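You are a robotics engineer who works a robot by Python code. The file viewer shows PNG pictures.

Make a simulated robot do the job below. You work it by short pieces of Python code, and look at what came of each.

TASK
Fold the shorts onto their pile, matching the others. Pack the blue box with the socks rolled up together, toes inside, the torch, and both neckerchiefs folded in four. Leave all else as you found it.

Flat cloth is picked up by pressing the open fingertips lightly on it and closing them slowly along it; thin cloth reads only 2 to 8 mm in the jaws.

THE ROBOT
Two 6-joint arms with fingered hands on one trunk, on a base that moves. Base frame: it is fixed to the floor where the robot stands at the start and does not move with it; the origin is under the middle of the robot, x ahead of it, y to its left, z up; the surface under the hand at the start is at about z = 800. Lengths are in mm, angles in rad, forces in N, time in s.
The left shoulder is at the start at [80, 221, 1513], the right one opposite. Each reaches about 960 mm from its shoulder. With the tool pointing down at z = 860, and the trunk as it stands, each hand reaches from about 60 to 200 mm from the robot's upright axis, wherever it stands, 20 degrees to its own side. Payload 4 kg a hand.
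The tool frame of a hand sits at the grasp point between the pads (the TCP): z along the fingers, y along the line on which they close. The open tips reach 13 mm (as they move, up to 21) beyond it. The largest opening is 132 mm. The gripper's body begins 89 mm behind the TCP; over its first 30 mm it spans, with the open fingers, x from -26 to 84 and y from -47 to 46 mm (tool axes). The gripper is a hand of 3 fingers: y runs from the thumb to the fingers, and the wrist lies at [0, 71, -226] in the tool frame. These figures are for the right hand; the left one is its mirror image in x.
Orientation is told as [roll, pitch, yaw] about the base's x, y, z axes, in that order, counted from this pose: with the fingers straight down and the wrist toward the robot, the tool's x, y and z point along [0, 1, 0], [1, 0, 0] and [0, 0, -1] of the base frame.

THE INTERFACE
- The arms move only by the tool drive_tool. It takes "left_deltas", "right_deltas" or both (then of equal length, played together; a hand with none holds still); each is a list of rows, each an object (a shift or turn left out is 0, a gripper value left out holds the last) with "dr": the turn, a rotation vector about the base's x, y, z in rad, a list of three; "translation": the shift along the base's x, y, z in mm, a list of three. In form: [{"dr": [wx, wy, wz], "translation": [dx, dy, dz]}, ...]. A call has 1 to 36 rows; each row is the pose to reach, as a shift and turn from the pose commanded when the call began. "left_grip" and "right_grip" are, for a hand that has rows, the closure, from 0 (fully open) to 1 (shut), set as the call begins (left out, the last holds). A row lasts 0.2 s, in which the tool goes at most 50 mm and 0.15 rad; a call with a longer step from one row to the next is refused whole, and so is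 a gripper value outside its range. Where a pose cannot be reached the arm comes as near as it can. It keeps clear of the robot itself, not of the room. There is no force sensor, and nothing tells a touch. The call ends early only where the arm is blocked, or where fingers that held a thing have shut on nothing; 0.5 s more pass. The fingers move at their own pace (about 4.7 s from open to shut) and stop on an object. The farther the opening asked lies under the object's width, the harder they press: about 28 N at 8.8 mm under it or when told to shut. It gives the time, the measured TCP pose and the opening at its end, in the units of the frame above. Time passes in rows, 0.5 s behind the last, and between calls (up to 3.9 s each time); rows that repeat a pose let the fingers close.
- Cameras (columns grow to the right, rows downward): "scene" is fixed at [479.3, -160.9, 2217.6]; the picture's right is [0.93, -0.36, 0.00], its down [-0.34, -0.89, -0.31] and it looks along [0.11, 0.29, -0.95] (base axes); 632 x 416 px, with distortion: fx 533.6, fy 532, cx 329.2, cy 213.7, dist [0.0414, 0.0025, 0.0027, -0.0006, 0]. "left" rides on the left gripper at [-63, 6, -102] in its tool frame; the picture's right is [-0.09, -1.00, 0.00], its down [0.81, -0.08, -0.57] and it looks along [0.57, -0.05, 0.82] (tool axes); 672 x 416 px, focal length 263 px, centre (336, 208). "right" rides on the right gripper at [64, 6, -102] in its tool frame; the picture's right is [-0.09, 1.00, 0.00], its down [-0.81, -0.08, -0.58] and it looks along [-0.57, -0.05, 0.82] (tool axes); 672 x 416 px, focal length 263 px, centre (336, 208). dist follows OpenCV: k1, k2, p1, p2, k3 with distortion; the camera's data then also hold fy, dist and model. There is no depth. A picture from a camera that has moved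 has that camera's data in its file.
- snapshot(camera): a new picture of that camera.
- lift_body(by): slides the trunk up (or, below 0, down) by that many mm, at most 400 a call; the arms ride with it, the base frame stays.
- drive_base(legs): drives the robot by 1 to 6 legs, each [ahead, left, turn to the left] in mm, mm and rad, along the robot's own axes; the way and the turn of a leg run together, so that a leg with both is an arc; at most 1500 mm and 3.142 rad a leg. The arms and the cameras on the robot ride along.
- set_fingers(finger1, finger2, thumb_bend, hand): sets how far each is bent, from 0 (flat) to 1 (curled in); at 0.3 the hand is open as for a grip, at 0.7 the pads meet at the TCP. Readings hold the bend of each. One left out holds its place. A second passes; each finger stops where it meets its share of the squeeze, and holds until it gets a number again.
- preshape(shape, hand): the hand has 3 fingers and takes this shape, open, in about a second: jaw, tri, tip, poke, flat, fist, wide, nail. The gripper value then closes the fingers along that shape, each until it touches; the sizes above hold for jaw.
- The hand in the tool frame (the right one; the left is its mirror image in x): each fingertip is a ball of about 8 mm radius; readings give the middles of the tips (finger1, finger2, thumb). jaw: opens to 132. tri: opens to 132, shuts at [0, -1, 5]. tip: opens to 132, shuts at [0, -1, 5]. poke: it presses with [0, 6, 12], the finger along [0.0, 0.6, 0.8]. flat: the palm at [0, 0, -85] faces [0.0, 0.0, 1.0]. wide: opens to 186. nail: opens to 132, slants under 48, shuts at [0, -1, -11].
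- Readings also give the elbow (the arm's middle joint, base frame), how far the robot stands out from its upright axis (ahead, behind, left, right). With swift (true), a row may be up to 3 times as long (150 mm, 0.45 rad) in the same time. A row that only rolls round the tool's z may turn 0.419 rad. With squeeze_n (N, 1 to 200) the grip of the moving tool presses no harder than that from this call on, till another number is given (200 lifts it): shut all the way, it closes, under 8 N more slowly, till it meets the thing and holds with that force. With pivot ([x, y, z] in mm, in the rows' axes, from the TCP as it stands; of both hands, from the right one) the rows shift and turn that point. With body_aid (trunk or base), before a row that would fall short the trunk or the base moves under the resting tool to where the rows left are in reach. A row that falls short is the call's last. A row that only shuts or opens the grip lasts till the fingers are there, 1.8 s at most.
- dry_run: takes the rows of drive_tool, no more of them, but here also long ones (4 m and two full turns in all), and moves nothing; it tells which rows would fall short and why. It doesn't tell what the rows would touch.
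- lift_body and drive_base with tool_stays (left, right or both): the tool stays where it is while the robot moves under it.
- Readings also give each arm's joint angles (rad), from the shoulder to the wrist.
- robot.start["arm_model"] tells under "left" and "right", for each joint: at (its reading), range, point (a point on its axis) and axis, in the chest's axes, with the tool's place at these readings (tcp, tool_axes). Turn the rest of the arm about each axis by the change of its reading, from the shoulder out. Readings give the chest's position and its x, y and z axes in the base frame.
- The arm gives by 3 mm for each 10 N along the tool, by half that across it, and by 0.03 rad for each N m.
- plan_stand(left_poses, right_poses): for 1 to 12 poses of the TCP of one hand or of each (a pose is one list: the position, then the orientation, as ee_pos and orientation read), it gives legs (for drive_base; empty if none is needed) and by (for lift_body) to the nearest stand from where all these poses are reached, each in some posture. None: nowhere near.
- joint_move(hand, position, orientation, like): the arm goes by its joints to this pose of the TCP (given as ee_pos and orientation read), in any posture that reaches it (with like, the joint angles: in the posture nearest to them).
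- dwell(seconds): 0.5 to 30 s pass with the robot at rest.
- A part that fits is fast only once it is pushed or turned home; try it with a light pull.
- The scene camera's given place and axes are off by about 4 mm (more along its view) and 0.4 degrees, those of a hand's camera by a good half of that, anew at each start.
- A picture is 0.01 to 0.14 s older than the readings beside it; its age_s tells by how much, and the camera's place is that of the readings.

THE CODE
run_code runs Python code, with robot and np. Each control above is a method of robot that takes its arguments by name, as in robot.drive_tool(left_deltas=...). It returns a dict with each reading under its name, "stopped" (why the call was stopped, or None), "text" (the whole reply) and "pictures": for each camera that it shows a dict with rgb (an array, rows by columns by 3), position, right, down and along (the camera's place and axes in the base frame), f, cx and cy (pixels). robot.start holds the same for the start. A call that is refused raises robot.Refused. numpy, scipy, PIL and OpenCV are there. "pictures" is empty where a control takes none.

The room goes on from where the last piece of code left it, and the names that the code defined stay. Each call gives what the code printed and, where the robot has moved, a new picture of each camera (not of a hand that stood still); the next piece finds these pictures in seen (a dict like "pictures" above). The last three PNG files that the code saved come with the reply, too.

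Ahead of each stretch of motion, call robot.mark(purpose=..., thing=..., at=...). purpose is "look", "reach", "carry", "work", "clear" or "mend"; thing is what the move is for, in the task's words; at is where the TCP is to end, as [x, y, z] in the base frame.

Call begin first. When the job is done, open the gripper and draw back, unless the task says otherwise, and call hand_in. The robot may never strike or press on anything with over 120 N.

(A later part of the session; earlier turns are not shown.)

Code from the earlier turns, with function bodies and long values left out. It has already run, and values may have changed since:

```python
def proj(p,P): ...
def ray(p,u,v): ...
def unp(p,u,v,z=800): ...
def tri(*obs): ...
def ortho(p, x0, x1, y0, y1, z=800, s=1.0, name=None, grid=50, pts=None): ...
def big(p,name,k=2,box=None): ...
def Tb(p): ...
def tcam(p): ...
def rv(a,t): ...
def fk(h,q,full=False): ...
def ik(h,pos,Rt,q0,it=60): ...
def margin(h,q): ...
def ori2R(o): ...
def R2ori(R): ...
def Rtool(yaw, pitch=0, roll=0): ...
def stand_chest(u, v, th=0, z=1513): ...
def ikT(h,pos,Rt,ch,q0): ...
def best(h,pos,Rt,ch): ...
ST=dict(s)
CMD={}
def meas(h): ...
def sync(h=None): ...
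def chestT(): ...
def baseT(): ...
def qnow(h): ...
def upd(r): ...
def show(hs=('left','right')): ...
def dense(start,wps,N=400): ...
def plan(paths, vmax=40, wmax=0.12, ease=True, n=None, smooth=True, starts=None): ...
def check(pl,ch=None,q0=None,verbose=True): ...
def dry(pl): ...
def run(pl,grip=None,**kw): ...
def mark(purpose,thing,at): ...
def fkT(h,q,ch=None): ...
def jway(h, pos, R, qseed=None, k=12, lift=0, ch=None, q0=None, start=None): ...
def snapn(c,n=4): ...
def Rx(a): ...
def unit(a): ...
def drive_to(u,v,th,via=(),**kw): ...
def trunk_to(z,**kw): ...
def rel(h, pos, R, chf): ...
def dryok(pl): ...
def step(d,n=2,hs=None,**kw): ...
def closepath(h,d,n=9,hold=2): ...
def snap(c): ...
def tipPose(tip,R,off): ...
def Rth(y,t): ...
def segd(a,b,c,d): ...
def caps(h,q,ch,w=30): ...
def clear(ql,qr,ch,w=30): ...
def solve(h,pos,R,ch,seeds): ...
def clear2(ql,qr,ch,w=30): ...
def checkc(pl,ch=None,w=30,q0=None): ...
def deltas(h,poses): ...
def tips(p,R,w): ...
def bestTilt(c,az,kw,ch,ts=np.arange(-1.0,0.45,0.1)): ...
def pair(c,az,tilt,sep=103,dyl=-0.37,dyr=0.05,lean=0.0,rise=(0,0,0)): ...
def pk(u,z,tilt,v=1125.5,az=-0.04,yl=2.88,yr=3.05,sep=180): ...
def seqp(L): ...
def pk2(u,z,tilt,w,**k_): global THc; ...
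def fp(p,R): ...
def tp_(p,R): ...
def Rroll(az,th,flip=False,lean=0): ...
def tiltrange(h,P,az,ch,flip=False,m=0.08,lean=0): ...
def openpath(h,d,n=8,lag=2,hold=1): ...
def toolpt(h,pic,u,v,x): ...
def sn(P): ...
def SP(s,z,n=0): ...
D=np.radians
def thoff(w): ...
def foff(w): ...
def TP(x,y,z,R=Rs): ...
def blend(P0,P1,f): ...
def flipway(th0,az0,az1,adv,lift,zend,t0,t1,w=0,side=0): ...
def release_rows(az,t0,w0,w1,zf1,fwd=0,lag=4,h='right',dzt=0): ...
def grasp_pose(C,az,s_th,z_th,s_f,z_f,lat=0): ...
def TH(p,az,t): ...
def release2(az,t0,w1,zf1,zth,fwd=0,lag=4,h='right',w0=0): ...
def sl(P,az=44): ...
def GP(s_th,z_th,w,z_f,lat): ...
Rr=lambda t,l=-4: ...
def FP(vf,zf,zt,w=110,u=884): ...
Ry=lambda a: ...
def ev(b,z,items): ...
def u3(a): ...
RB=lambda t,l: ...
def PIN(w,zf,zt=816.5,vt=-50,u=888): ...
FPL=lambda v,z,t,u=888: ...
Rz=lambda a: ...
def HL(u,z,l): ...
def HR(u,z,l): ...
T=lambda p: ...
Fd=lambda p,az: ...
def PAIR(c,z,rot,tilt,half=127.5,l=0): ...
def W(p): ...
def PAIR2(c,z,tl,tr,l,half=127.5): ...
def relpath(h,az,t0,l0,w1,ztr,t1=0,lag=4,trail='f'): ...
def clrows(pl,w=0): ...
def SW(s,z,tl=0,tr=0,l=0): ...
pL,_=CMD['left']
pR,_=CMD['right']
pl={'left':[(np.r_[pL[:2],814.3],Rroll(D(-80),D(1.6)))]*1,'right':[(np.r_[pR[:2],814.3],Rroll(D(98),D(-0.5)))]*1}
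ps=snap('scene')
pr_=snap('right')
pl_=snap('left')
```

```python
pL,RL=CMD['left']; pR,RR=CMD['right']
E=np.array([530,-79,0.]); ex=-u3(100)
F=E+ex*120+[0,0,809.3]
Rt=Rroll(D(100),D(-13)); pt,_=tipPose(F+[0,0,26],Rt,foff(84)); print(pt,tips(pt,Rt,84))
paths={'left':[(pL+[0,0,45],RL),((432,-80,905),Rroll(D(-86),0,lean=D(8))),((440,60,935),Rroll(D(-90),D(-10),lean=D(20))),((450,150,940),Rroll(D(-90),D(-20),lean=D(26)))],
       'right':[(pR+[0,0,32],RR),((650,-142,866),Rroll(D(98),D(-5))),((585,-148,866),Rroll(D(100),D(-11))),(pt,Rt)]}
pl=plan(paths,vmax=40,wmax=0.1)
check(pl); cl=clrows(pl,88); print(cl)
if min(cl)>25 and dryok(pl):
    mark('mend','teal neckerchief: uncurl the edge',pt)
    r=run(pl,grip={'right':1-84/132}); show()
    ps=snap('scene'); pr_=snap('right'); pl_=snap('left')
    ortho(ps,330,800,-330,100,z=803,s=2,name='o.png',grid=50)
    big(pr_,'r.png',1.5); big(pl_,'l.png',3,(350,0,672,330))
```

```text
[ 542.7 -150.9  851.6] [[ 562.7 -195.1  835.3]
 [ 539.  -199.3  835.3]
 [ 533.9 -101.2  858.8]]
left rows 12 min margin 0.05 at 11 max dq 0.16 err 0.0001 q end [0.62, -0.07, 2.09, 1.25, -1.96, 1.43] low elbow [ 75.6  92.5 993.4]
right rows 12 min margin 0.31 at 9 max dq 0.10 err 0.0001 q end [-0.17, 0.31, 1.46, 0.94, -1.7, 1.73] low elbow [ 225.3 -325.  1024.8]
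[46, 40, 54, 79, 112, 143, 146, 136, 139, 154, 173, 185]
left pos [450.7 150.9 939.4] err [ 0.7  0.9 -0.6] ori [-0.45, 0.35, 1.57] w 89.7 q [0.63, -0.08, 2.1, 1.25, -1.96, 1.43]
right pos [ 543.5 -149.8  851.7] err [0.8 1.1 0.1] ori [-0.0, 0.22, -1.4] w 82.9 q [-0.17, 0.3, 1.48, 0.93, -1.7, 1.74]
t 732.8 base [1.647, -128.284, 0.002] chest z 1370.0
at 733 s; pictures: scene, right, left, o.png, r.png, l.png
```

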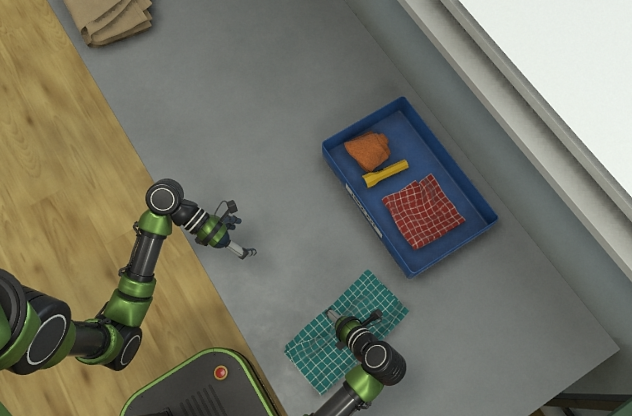

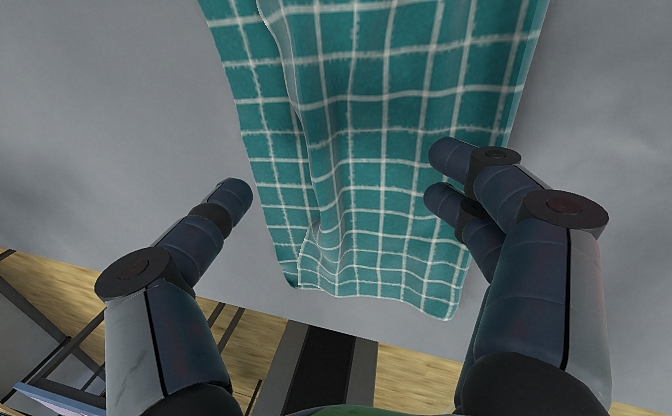

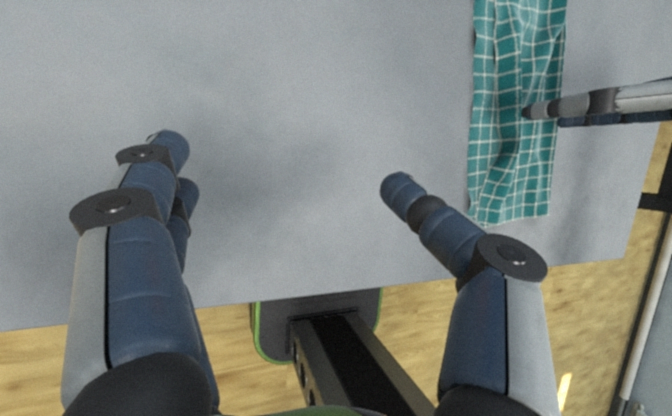

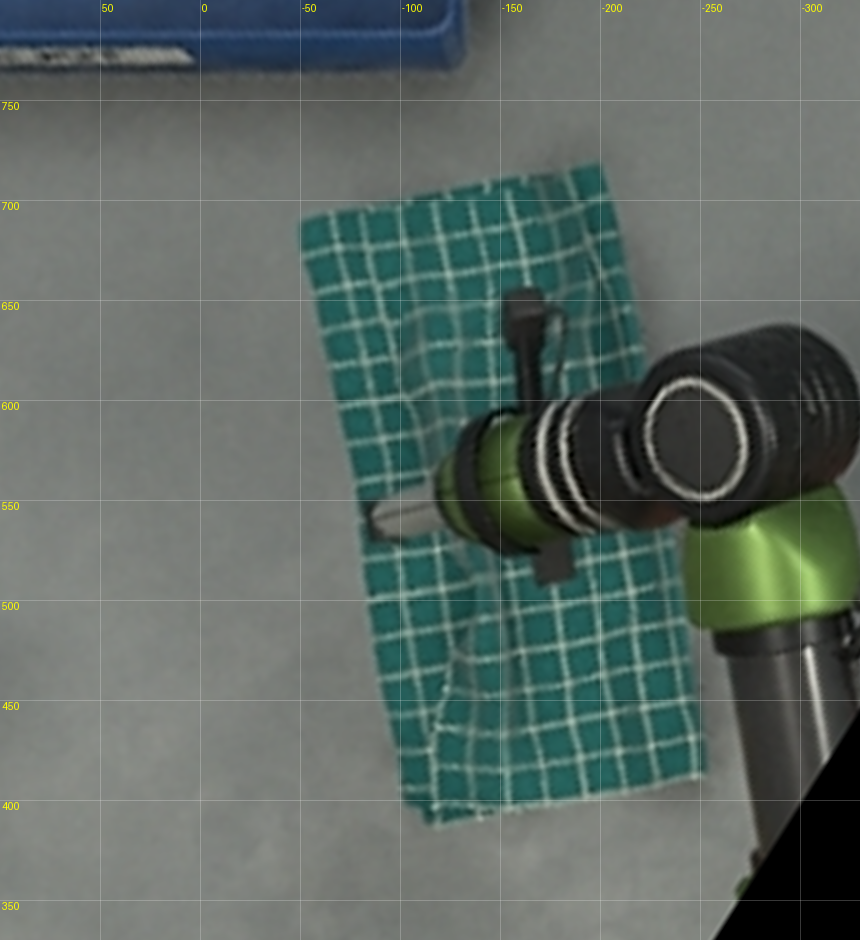

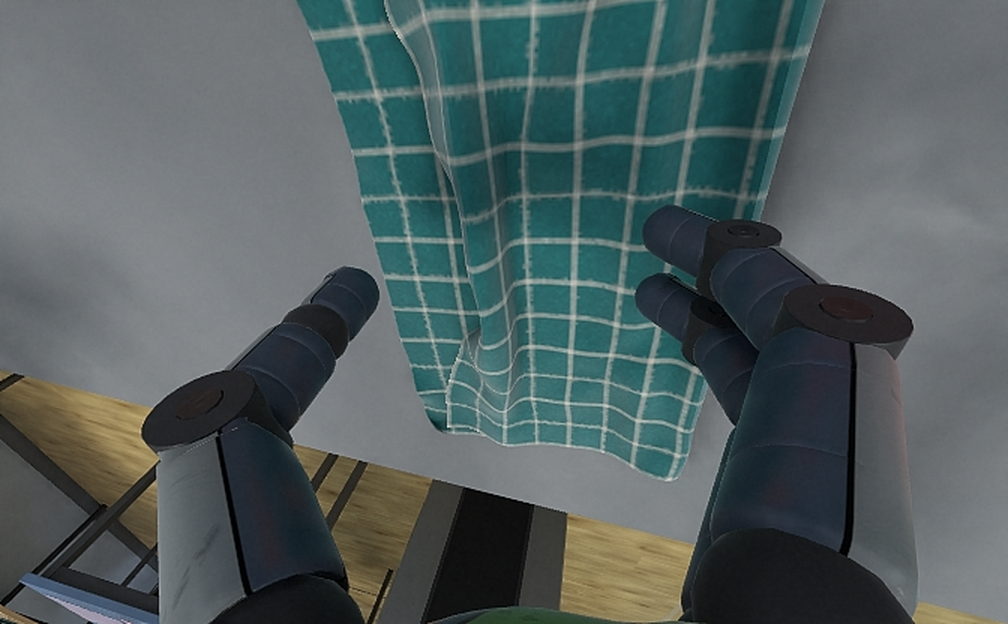

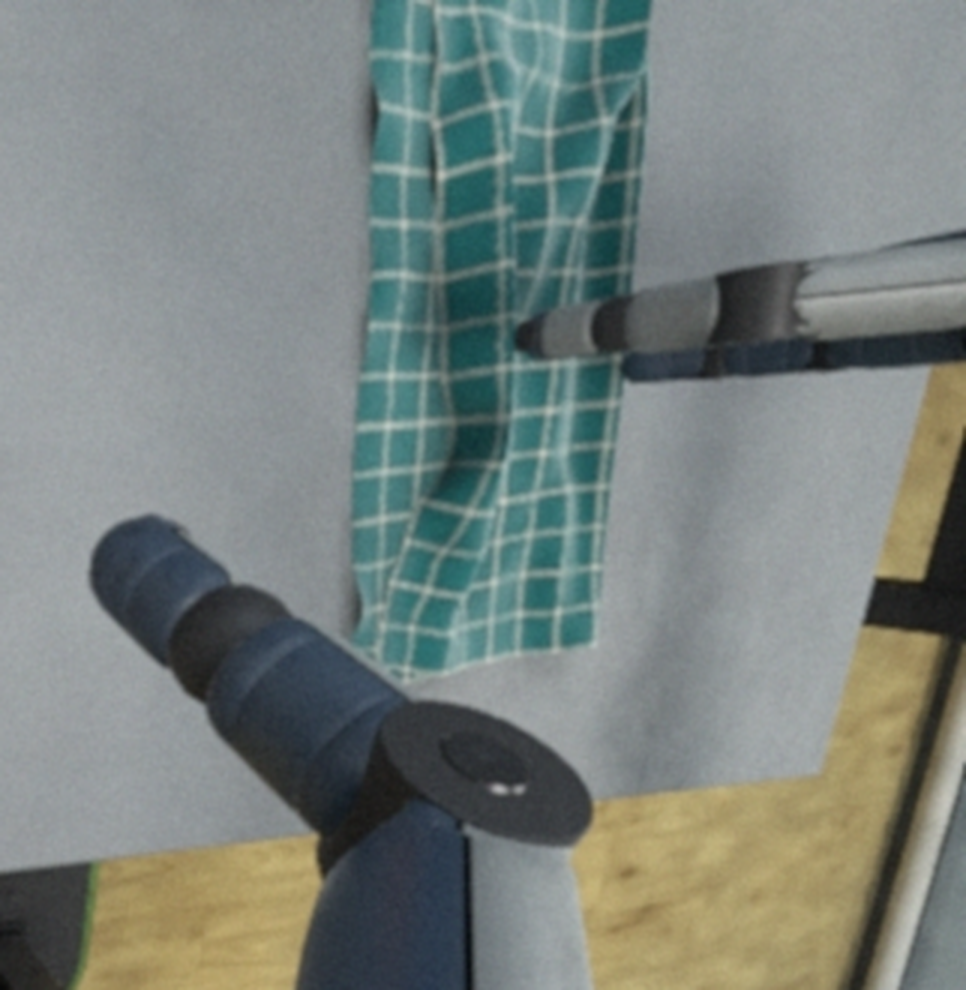

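```python
F=E+ex*120+[0,0,809.0]
Rt=Rroll(D(100),D(-11.5)); p0,_=tipPose(F,Rt,foff(83))
pl=plan({'right':[(p0+[0,0,9],Rt),(p0,Rt)]},vmax=10,wmax=0.07); check(pl)
mark('mend','teal neckerchief: uncurl the edge',tipPose(F,Rroll(D(100),0),foff(38))[0])
r=run(pl)
ws=[max(38,83-5.6*(i+1)) for i in range(10)]; tl=[11.5,11.5,11.5,11.5,11,9,6,3,0.6,0.3]
pl={'right':[tipPose(F,Rroll(D(100),D(-t)),foff(w)) for w,t in zip(ws,tl)]}
for (p,R),w in zip(pl['right'],ws): tp=tips(p,R,w)[2]; print(round((tp-E)@ex),round(tp[2],1),end=' | ')
r=run(pl,grip={'right':1-38/132}); show(['right']); print(ST['right_bend'],ST['right_fingertips'])
pr_=snap('right'); pl_=snap('left')
big(pr_,'r.png',1.5); big(pl_,'l.png',3,(350,0,672,330))
```

```text
right rows 5 min margin 0.31 at 0 max dq 0.03 err 0.0001 q end [-0.18, 0.3, 1.39, 0.9, -1.65, 1.67] low elbow [ 223.7 -323.4 1024.4]
28 828.6 | 34 827.5 | 39 826.4 | 45 825.3 | 50 823.6 | 55 820.2 | 60 816.3 | 66 812.8 | 66 810.6 | 66 810.3 | right pos [ 546.4 -171.2  815. ] err [ 0.1 -0.1  0.6] ori [0.0, 0.0, -1.4] w 15.3 q [-0.22, 0.29, 1.44, 0.7, -1.66, 1.71]
t 737.2 base [1.647, -128.284, 0.002] chest z 1370.0
[0.67, 0.66, 0.66] [[11.8, 13.3, 3.5], [-12.3, 14.4, 4.6], [0.6, -14.7, 3.4]]
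at 737 s; pictures: scene, right, r.png, l.png
```

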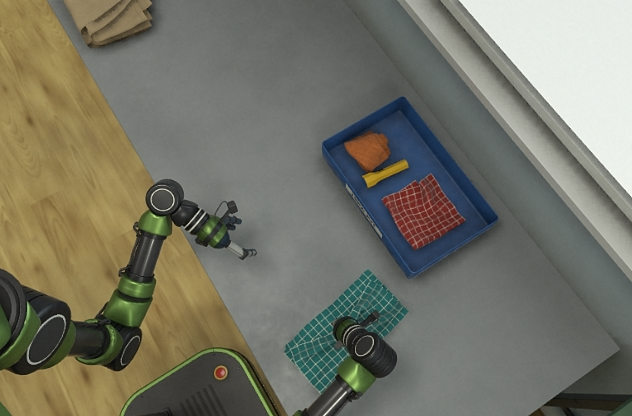

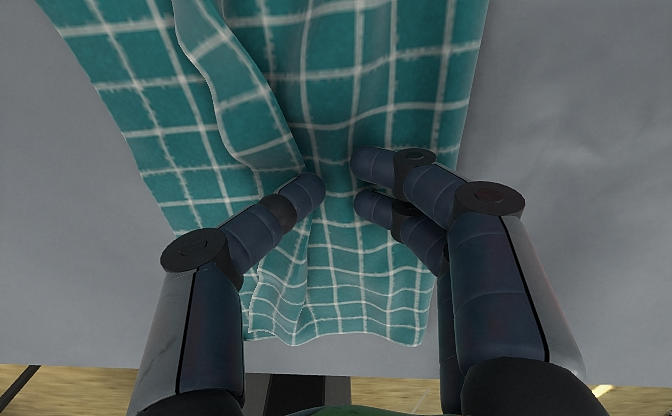

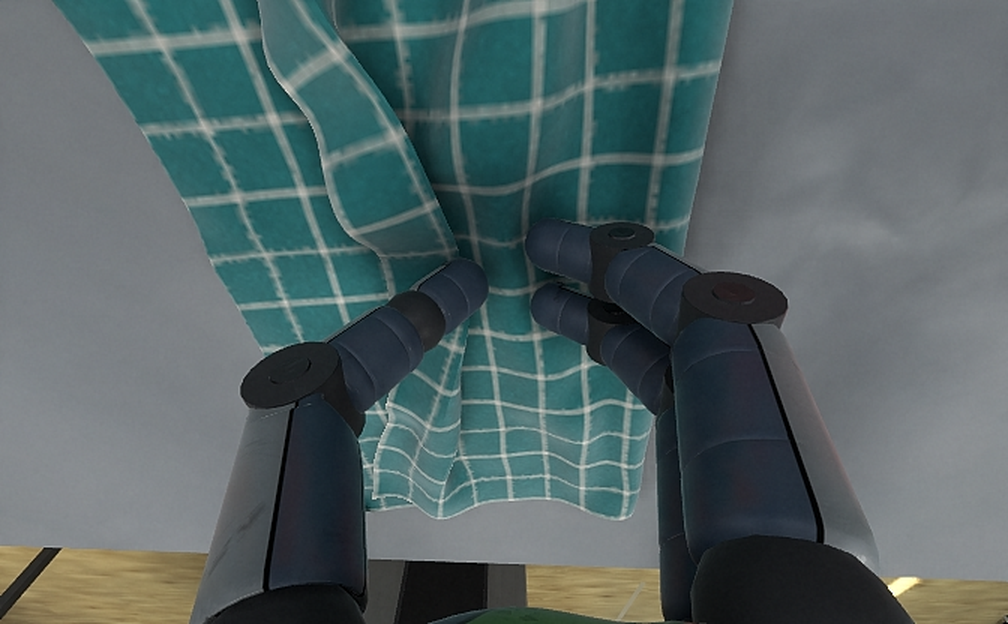

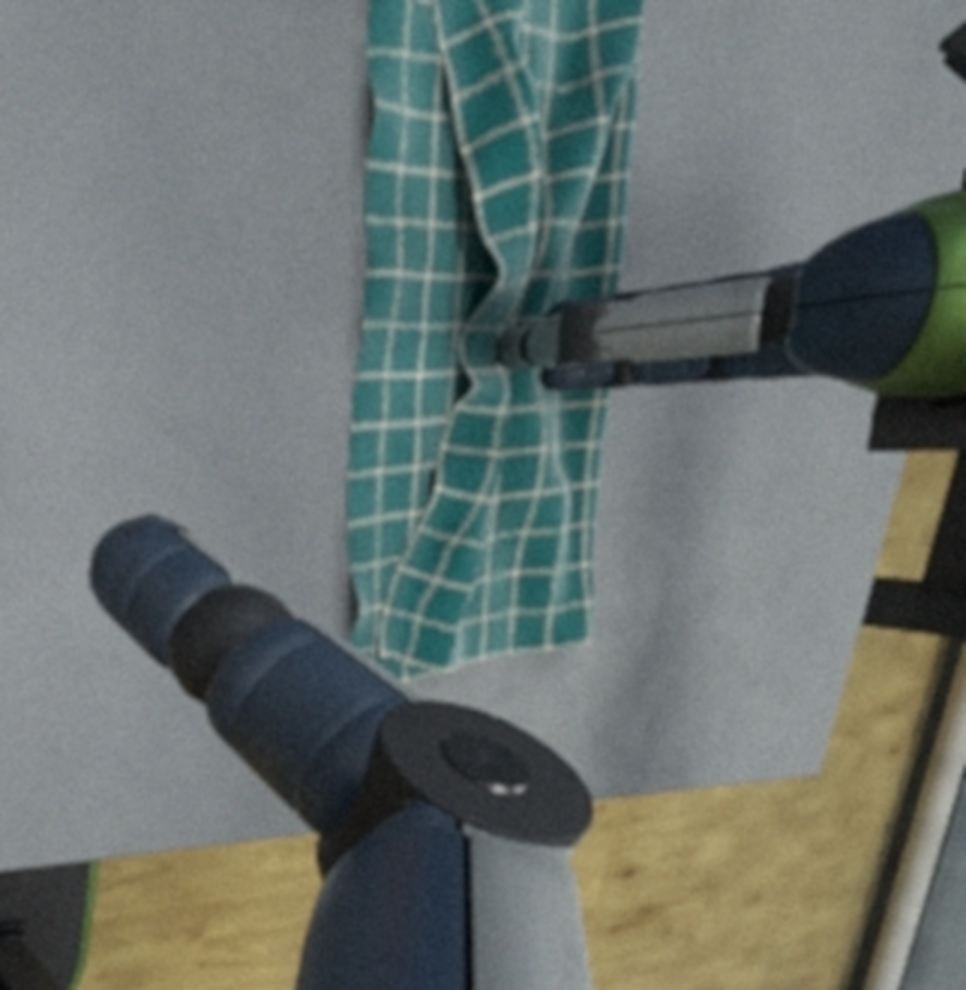

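```python
r=upd(robot.set_fingers(finger1=0.61,finger2=0.61,thumb_bend=0.31,hand='right')); show(['right']); print(ST['right_bend'],ST['right_fingertips'])
ps=snap('scene'); pr_=snap('right'); pl_=snap('left')
ortho(ps,330,800,-330,100,z=803,s=2,name='o.png',grid=50)
big(pr_,'r.png',1.5); big(pl_,'l.png',3,(350,0,672,330))
```

```text
right pos [ 546.1 -171.   814.7] err [-0.1  0.1  0.3] ori [0.0, 0.0, -1.4] w 79.0 q [-0.22, 0.29, 1.44, 0.7, -1.66, 1.71]
t 738.4 base [1.647, -128.284, 0.002] chest z 1370.0
[0.62, 0.62, 0.31] [[12.1, 22.1, 5.0], [-11.8, 21.0, 5.3], [0.3, -72.2, 5.4]]
at 738 s; pictures: scene, right, o.png, r.png, l.png
```

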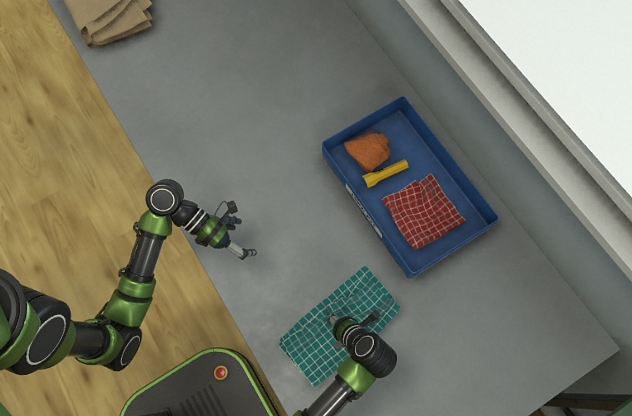

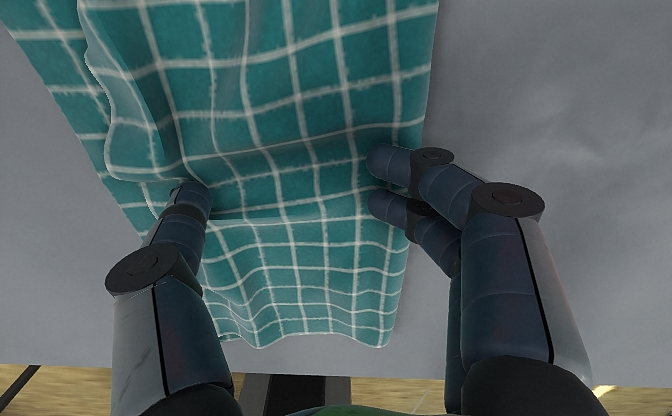

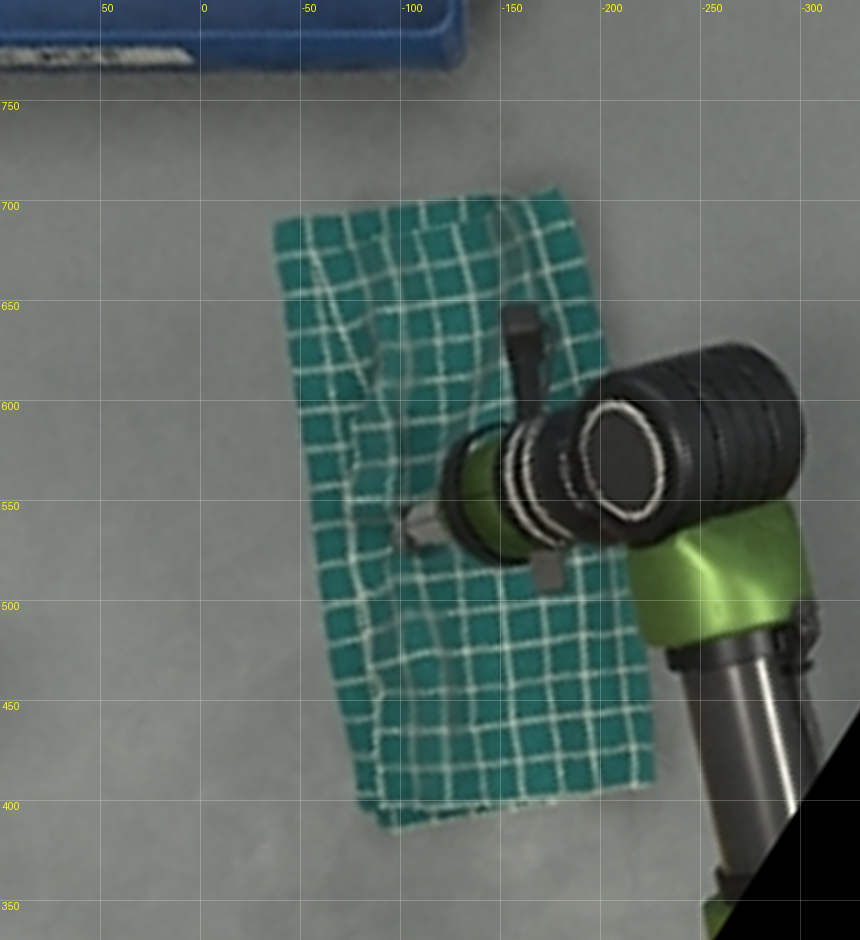

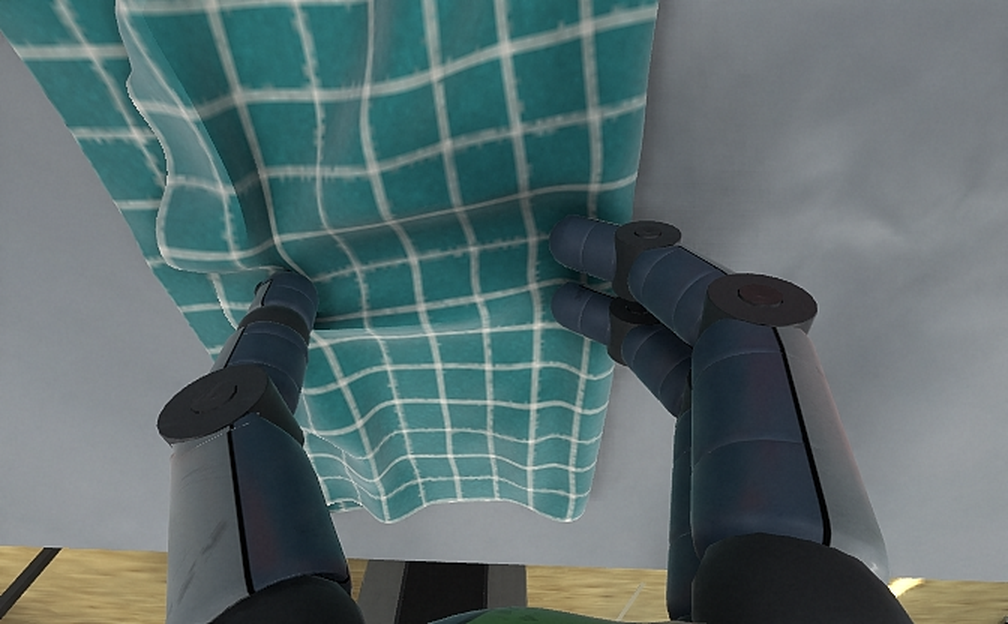

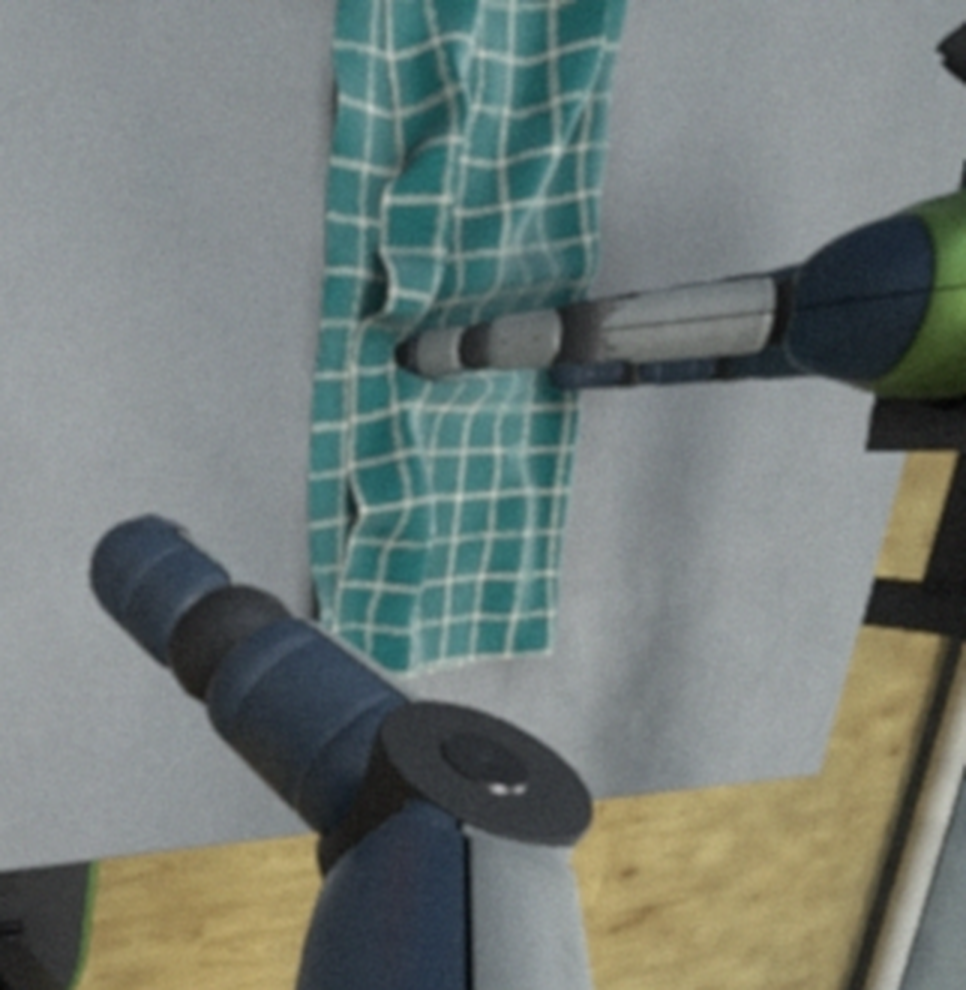

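```python
for az in(188.5,8.5):
    for base in((1.6,-128.3,0),(1.6,0,0),(1.6,150,0),(100,150,0),(100,190,0)):
        try: print(az,base,ev(base,1370,[('right',np.array([548,-128,813.]),Rroll(D(az),0)),('right',np.array([548,-128,950.]),Rroll(D(az),0))]))
        except Exception as e: print(e)
pl=plan({'right':[(CMD['right'][0]+[0,0,35],CMD['right'][1]),((548,-135,860),Rroll(D(145),0)),((548,-128,845),Rroll(D(188.5),0))]},vmax=30,wmax=0.14); check(pl)
```

```text
188.5 (1.6, -128.3, 0) [-0.23, -0.59]
188.5 (1.6, 0, 0) [-0.34, -0.71]
188.5 (1.6, 150, 0) [-0.33, -0.68]
188.5 (100, 150, 0) [-0.44, -0.79]
188.5 (100, 190, 0) [-0.41, -0.75]
8.5 (1.6, -128.3, 0) [0.24, 0.15]
8.5 (1.6, 0, 0) [-0.08, -0.09]
8.5 (1.6, 150, 0) [0.2, 0.12]
8.5 (100, 150, 0) [0.26, 0.15]
8.5 (100, 190, 0) [0.38, 0.25]
right rows 14 min margin -0.30 at 13 max dq 0.16 err 0.0000 q end [-0.41, 0.61, 1.03, 0.22, -2.31, 0.35] low elbow [ 223.8 -316.5 1025.2]
at 738 s; pictures: none, as the robot has not moved
```

```python
items=[('right',(548,-128,865),Rroll(D(60),0)),('right',(548,-128,813),Rroll(D(8.5),0)),('right',(570,-135,950),Rroll(D(15),0)),
 ('right',(680,-170,1000),Rroll(D(50),0)),('right',(850,-200,990),Rroll(D(90),0,lean=D(-10))),('right',(893,-130,950),Rroll(D(90),D(15),lean=D(-5))),
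 ('right',(893,-50,900),Rroll(D(90),D(25))),('right',(893,20,838),Rroll(D(90),D(25))),('right',(893,50,830),Rroll(D(90),D(-5))),('right',(850,50,950),Rroll(D(90),0))]
for base in((194,130,0),(194,160,0),(194,190,0),(194,220,0)):
    for z in(1340,1370,1410):
        print(base,z,ev(base,z,items))
```

```text
(194, 130, 0) 1340 [0.16, 0.26, 0.02, -0.03, -0.05, 0.08, 0.23, 0.46, 0.49, 0.17]
(194, 130, 0) 1370 [0.23, 0.29, 0.08, 0.04, -0.01, 0.15, 0.3, 0.56, 0.56, 0.22]
(194, 130, 0) 1410 [0.33, 0.33, 0.16, 0.13, 0.06, 0.24, 0.41, 0.4, 0.42, 0.3]
(194, 160, 0) 1340 [0.09, 0.29, 0.05, -0.05, -0.07, 0.07, 0.21, 0.43, 0.45, 0.13]
(194, 160, 0) 1370 [0.16, 0.37, 0.1, 0.01, -0.02, 0.13, 0.28, 0.52, 0.52, 0.19]
(194, 160, 0) 1410 [0.25, 0.47, 0.18, 0.1, 0.04, 0.22, 0.39, 0.51, 0.45, 0.26]
(194, 190, 0) 1340 [0.03, 0.31, 0.08, -0.07, -0.08, 0.06, 0.19, 0.4, 0.41, 0.1]
(194, 190, 0) 1370 [0.1, 0.39, 0.13, -0.01, -0.04, 0.12, 0.27, 0.49, 0.49, 0.15]
(194, 190, 0) 1410 [0.19, 0.51, 0.21, 0.07, 0.03, 0.21, 0.38, 0.57, 0.45, 0.23]
(194, 220, 0) 1340 [-0.03, 0.35, 0.12, -0.09, -0.09, 0.05, 0.18, 0.38, 0.38, 0.07]
(194, 220, 0) 1370 [0.04, 0.42, 0.17, -0.03, -0.05, 0.12, 0.25, 0.47, 0.46, 0.12]
(194, 220, 0) 1410 [0.13, 0.54, 0.25, 0.05, 0.02, 0.21, 0.36, 0.61, 0.43, 0.19]
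at 738 s; pictures: none, as the robot has not moved
```

```python
pR,RR=CMD['right']
pl=plan({'right':[(pR+[0,0,30],RR),((547,-150,862),Rroll(D(80),0)),((548,-130,868),Rroll(D(45),0))]},vmax=25,wmax=0.14); check(pl)
for f in(0,.25,.5,.75,1): 
    b=(1.6+f*192,-128.3+f*308,0); q,n=ikT('right',*pl['right'][-1],stand_chest(*b,1410),check(pl,verbose=False)['right']); print(f,round(margin('right',q),2),n<1e-3,q.round(2))
if dryok(pl):
    mark('reach','teal neckerchief',(548,-128,813))
    r=run(pl,grip={'right':1-45/132}); show()
    r=upd(robot.lift_body(by=40,tool_stays='right')); sync()
    r=drive_to(194,180,0,tool_stays='right'); print(r['text'][:60]); show()
    ps=snap('scene'); pr_=snap('right'); sync()
    ortho(ps,330,800,-330,100,z=803,s=2,name='o.png',grid=50)
    big(pr_,'r.png',1.5)
```

```text
right rows 10 min margin 0.26 at 9 max dq 0.14 err 0.0000 q end [-0.38, 0.22, 1.69, 0.27, -1.27, 2.75] low elbow [ 187.6 -304.8 1013.1]
0 0.28 True [-0.4  0.2  1.6  0.3 -1.2  2.7]
0.25 0.41 True [-0.2 -0.   1.9  0.4 -1.2  2.6]
0.5 0.55 True [-0.1 -0.2  2.   0.5 -1.3  2.4]
0.75 0.45 True [ 0.2 -0.3  2.1  0.6 -1.4  2.2]
1 0.37 True [ 0.6 -0.3  2.1  0.7 -1.6  1.9]
left pos [450.4 149.8 939.5] err [ 0.4 -0.2 -0.5] ori [-0.45, 0.35, 1.57] w 89.7 q [0.62, -0.08, 2.1, 1.25, -1.96, 1.43]
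right pos [ 547.9 -129.3  867.8] err [-0.1  0.7 -0.2] ori [-0.0, -0.0, -2.36] w 45.2 q [-0.39, 0.21, 1.71, 0.27, -1.28, 2.75]
t 741.1 base [1.647, -128.284, 0.002] chest z 1370.0
t: 750.4
left_ee_pos: [534.9, 579.6, 979.2]
left_orientation
left pos [639.4 461.8 979.2] err [0. 0. 0.] ori [-0.45, 0.35, 1.58] w 89.7 q [0.62, -0.08, 2.1, 1.25, -1.96, 1.43]
right pos [ 547.9 -125.9  867.1] err [0. 0. 0.] ori [-0.0, -0.01, -2.35] w 45.2 q [0.55, -0.3, 2.14, 0.67, -1.63, 1.92]
t 750.4 base [191.801, 180.085, 0.007] chest z 1410.1
at 750 s; pictures: scene, right, left, o.png, r.png
```

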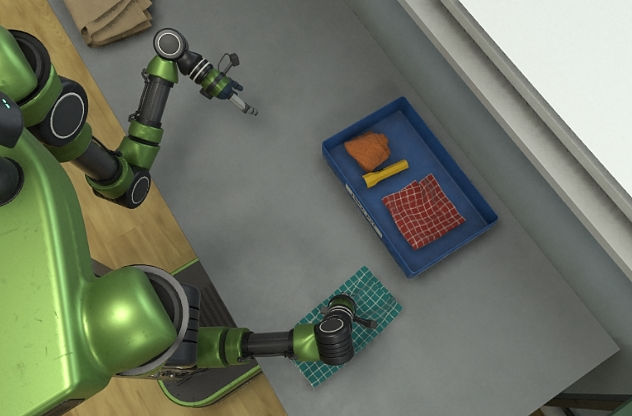

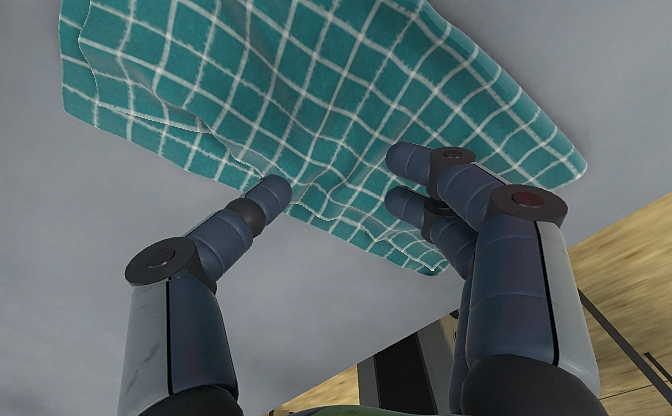

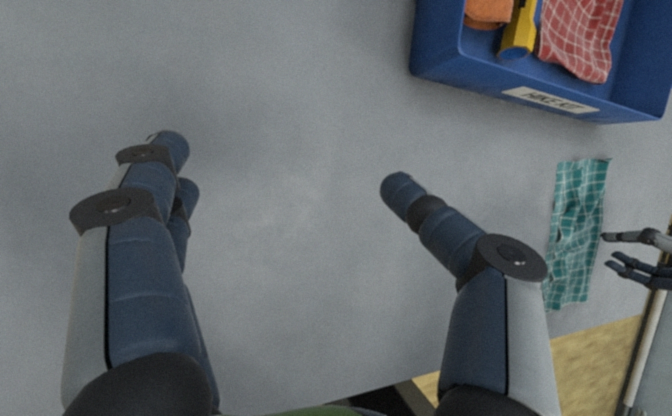

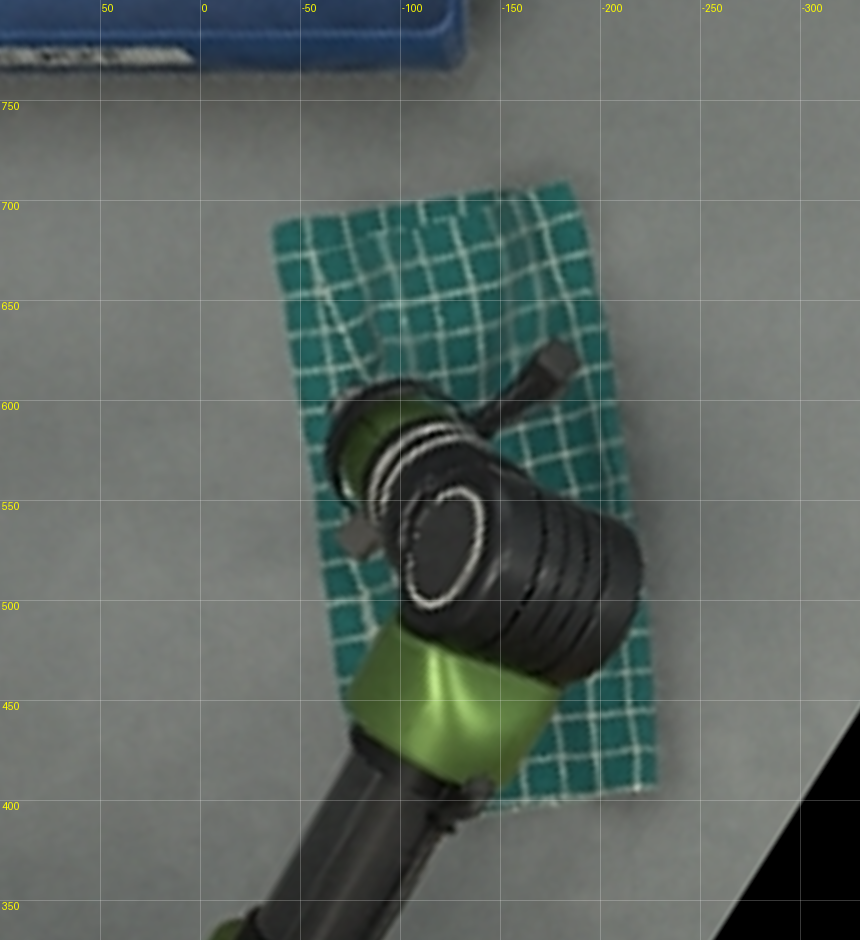

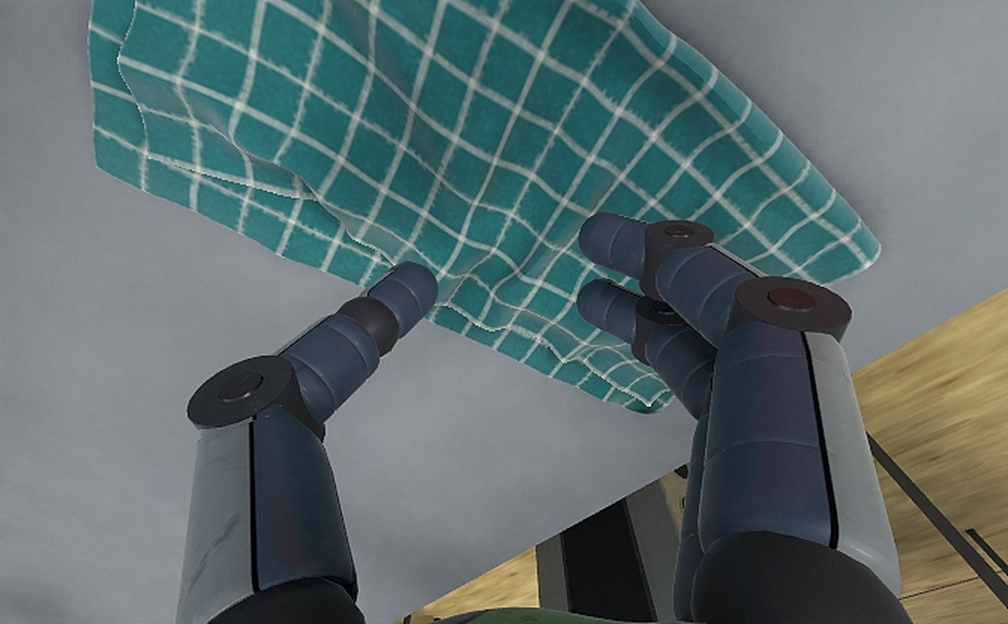

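```python
R2=Rroll(D(8.3),0)
pl=plan({'right':[((550,-129,858),Rroll(D(22),0)),((551,-130,846),R2)]},vmax=20,wmax=0.14); check(pl)
if dryok(pl):
    mark('reach','teal neckerchief',(551,-130,813))
    r=run(pl); show(['right'])
    ps=snap('scene'); pr_=snap('right')
    ortho(pr_,370,730,-240,-10,z=804,s=3,name='o2.png',grid=20)
    big(pr_,'r.png',1.5)
```

```text
right rows 7 min margin 0.42 at 0 max dq 0.12 err 0.0000 q end [0.44, -0.39, 2.14, 0.39, -1.17, 2.51] low elbow [ 203.8   -2.2 1040.8]
right pos [ 550.7 -129.9  846.3] err [-0.3  0.1  0.3] ori [0.0, 0.0, -3.0] w 45.2 q [0.46, -0.41, 2.15, 0.4, -1.16, 2.49]
t 752.3 base [191.683, 180.007, 0.007] chest z 1410.2
at 752 s; pictures: scene, right, o2.png, r.png
```

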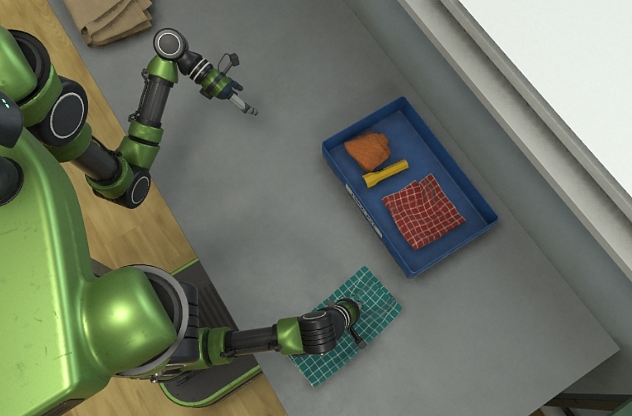

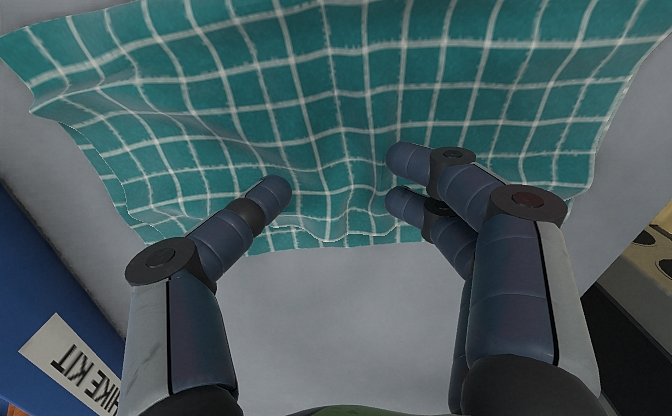

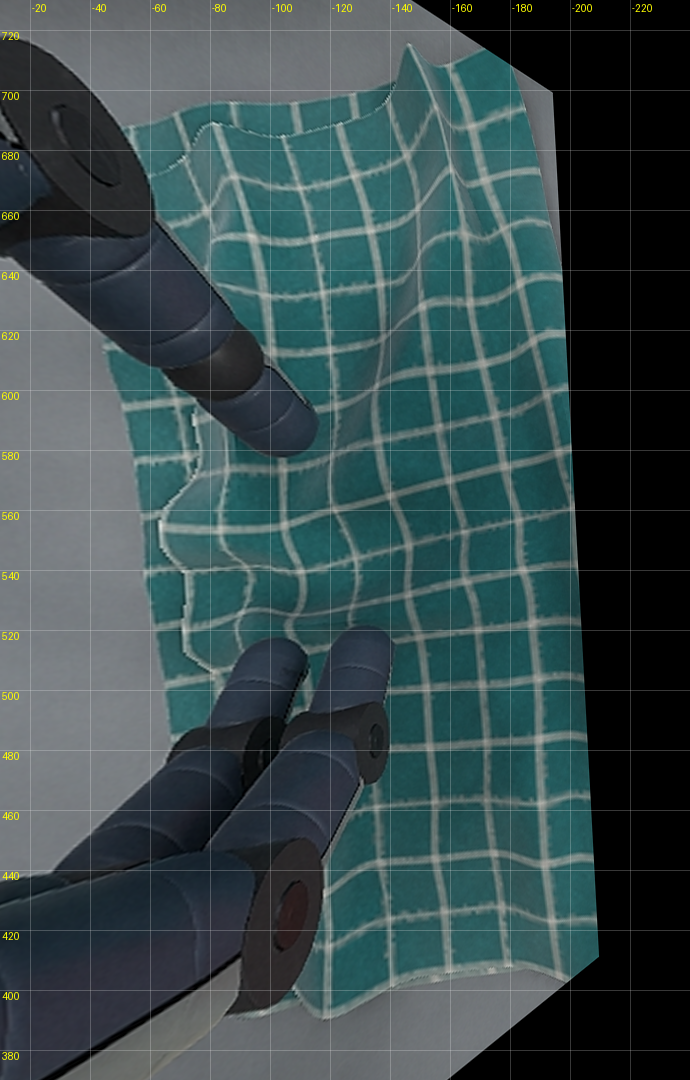

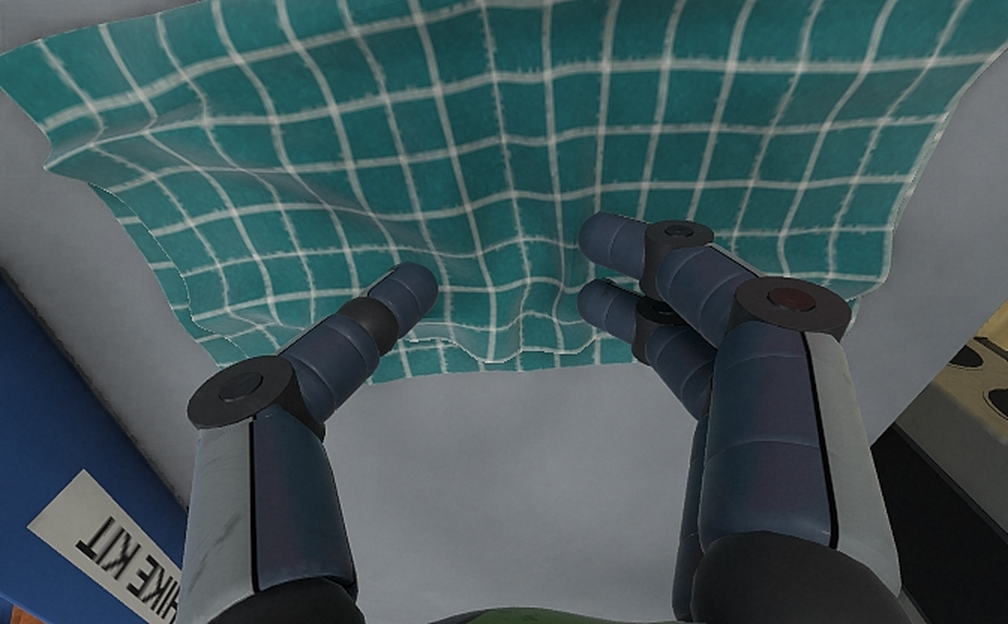

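```python
pl=plan({'right':[((549.5,-138,828),R2),((549.5,-140,813.0),R2)]},vmax=10,wmax=0.1); check(pl)
mark('reach','teal neckerchief',(549.5,-140,813))
r=run(pl); show(['right'])
r=run({'right':closepath('right',(0,0,0),8,2)},grip={'right':1}); show(['right']); print(ST['right_bend'])
ps=snap('scene'); pr_=snap('right'); pl_=snap('left')
ortho(ps,330,800,-330,100,z=803,s=2,name='o.png',grid=50)
big(pr_,'r.png',1.5); big(pl_,'l.png',5,(500,140,672,330))
```

```text
right rows 6 min margin 0.44 at 0 max dq 0.02 err 0.0001 q end [0.49, -0.38, 2.03, 0.44, -1.1, 2.42] low elbow [ 174.7    9.2 1048.4]
right pos [ 549.4 -139.6  814.9] err [-0.1  0.4  1.9] ori [0.0, 0.0, -2.99] w 45.2 q [0.5, -0.4, 2.05, 0.44, -1.1, 2.41]
t 753.8 base [191.683, 180.007, 0.007] chest z 1410.2
right pos [ 550.1 -140.3  815.4] err [ 0.6 -0.3  2.4] ori [0.0, 0.01, -2.99] w 0.0 q [0.5, -0.4, 2.05, 0.45, -1.1, 2.41]
t 758.5 base [191.683, 180.007, 0.007] chest z 1410.2
[0.71, 0.7, 0.7]
at 759 s; pictures: scene, right, o.png, r.png, l.png
```

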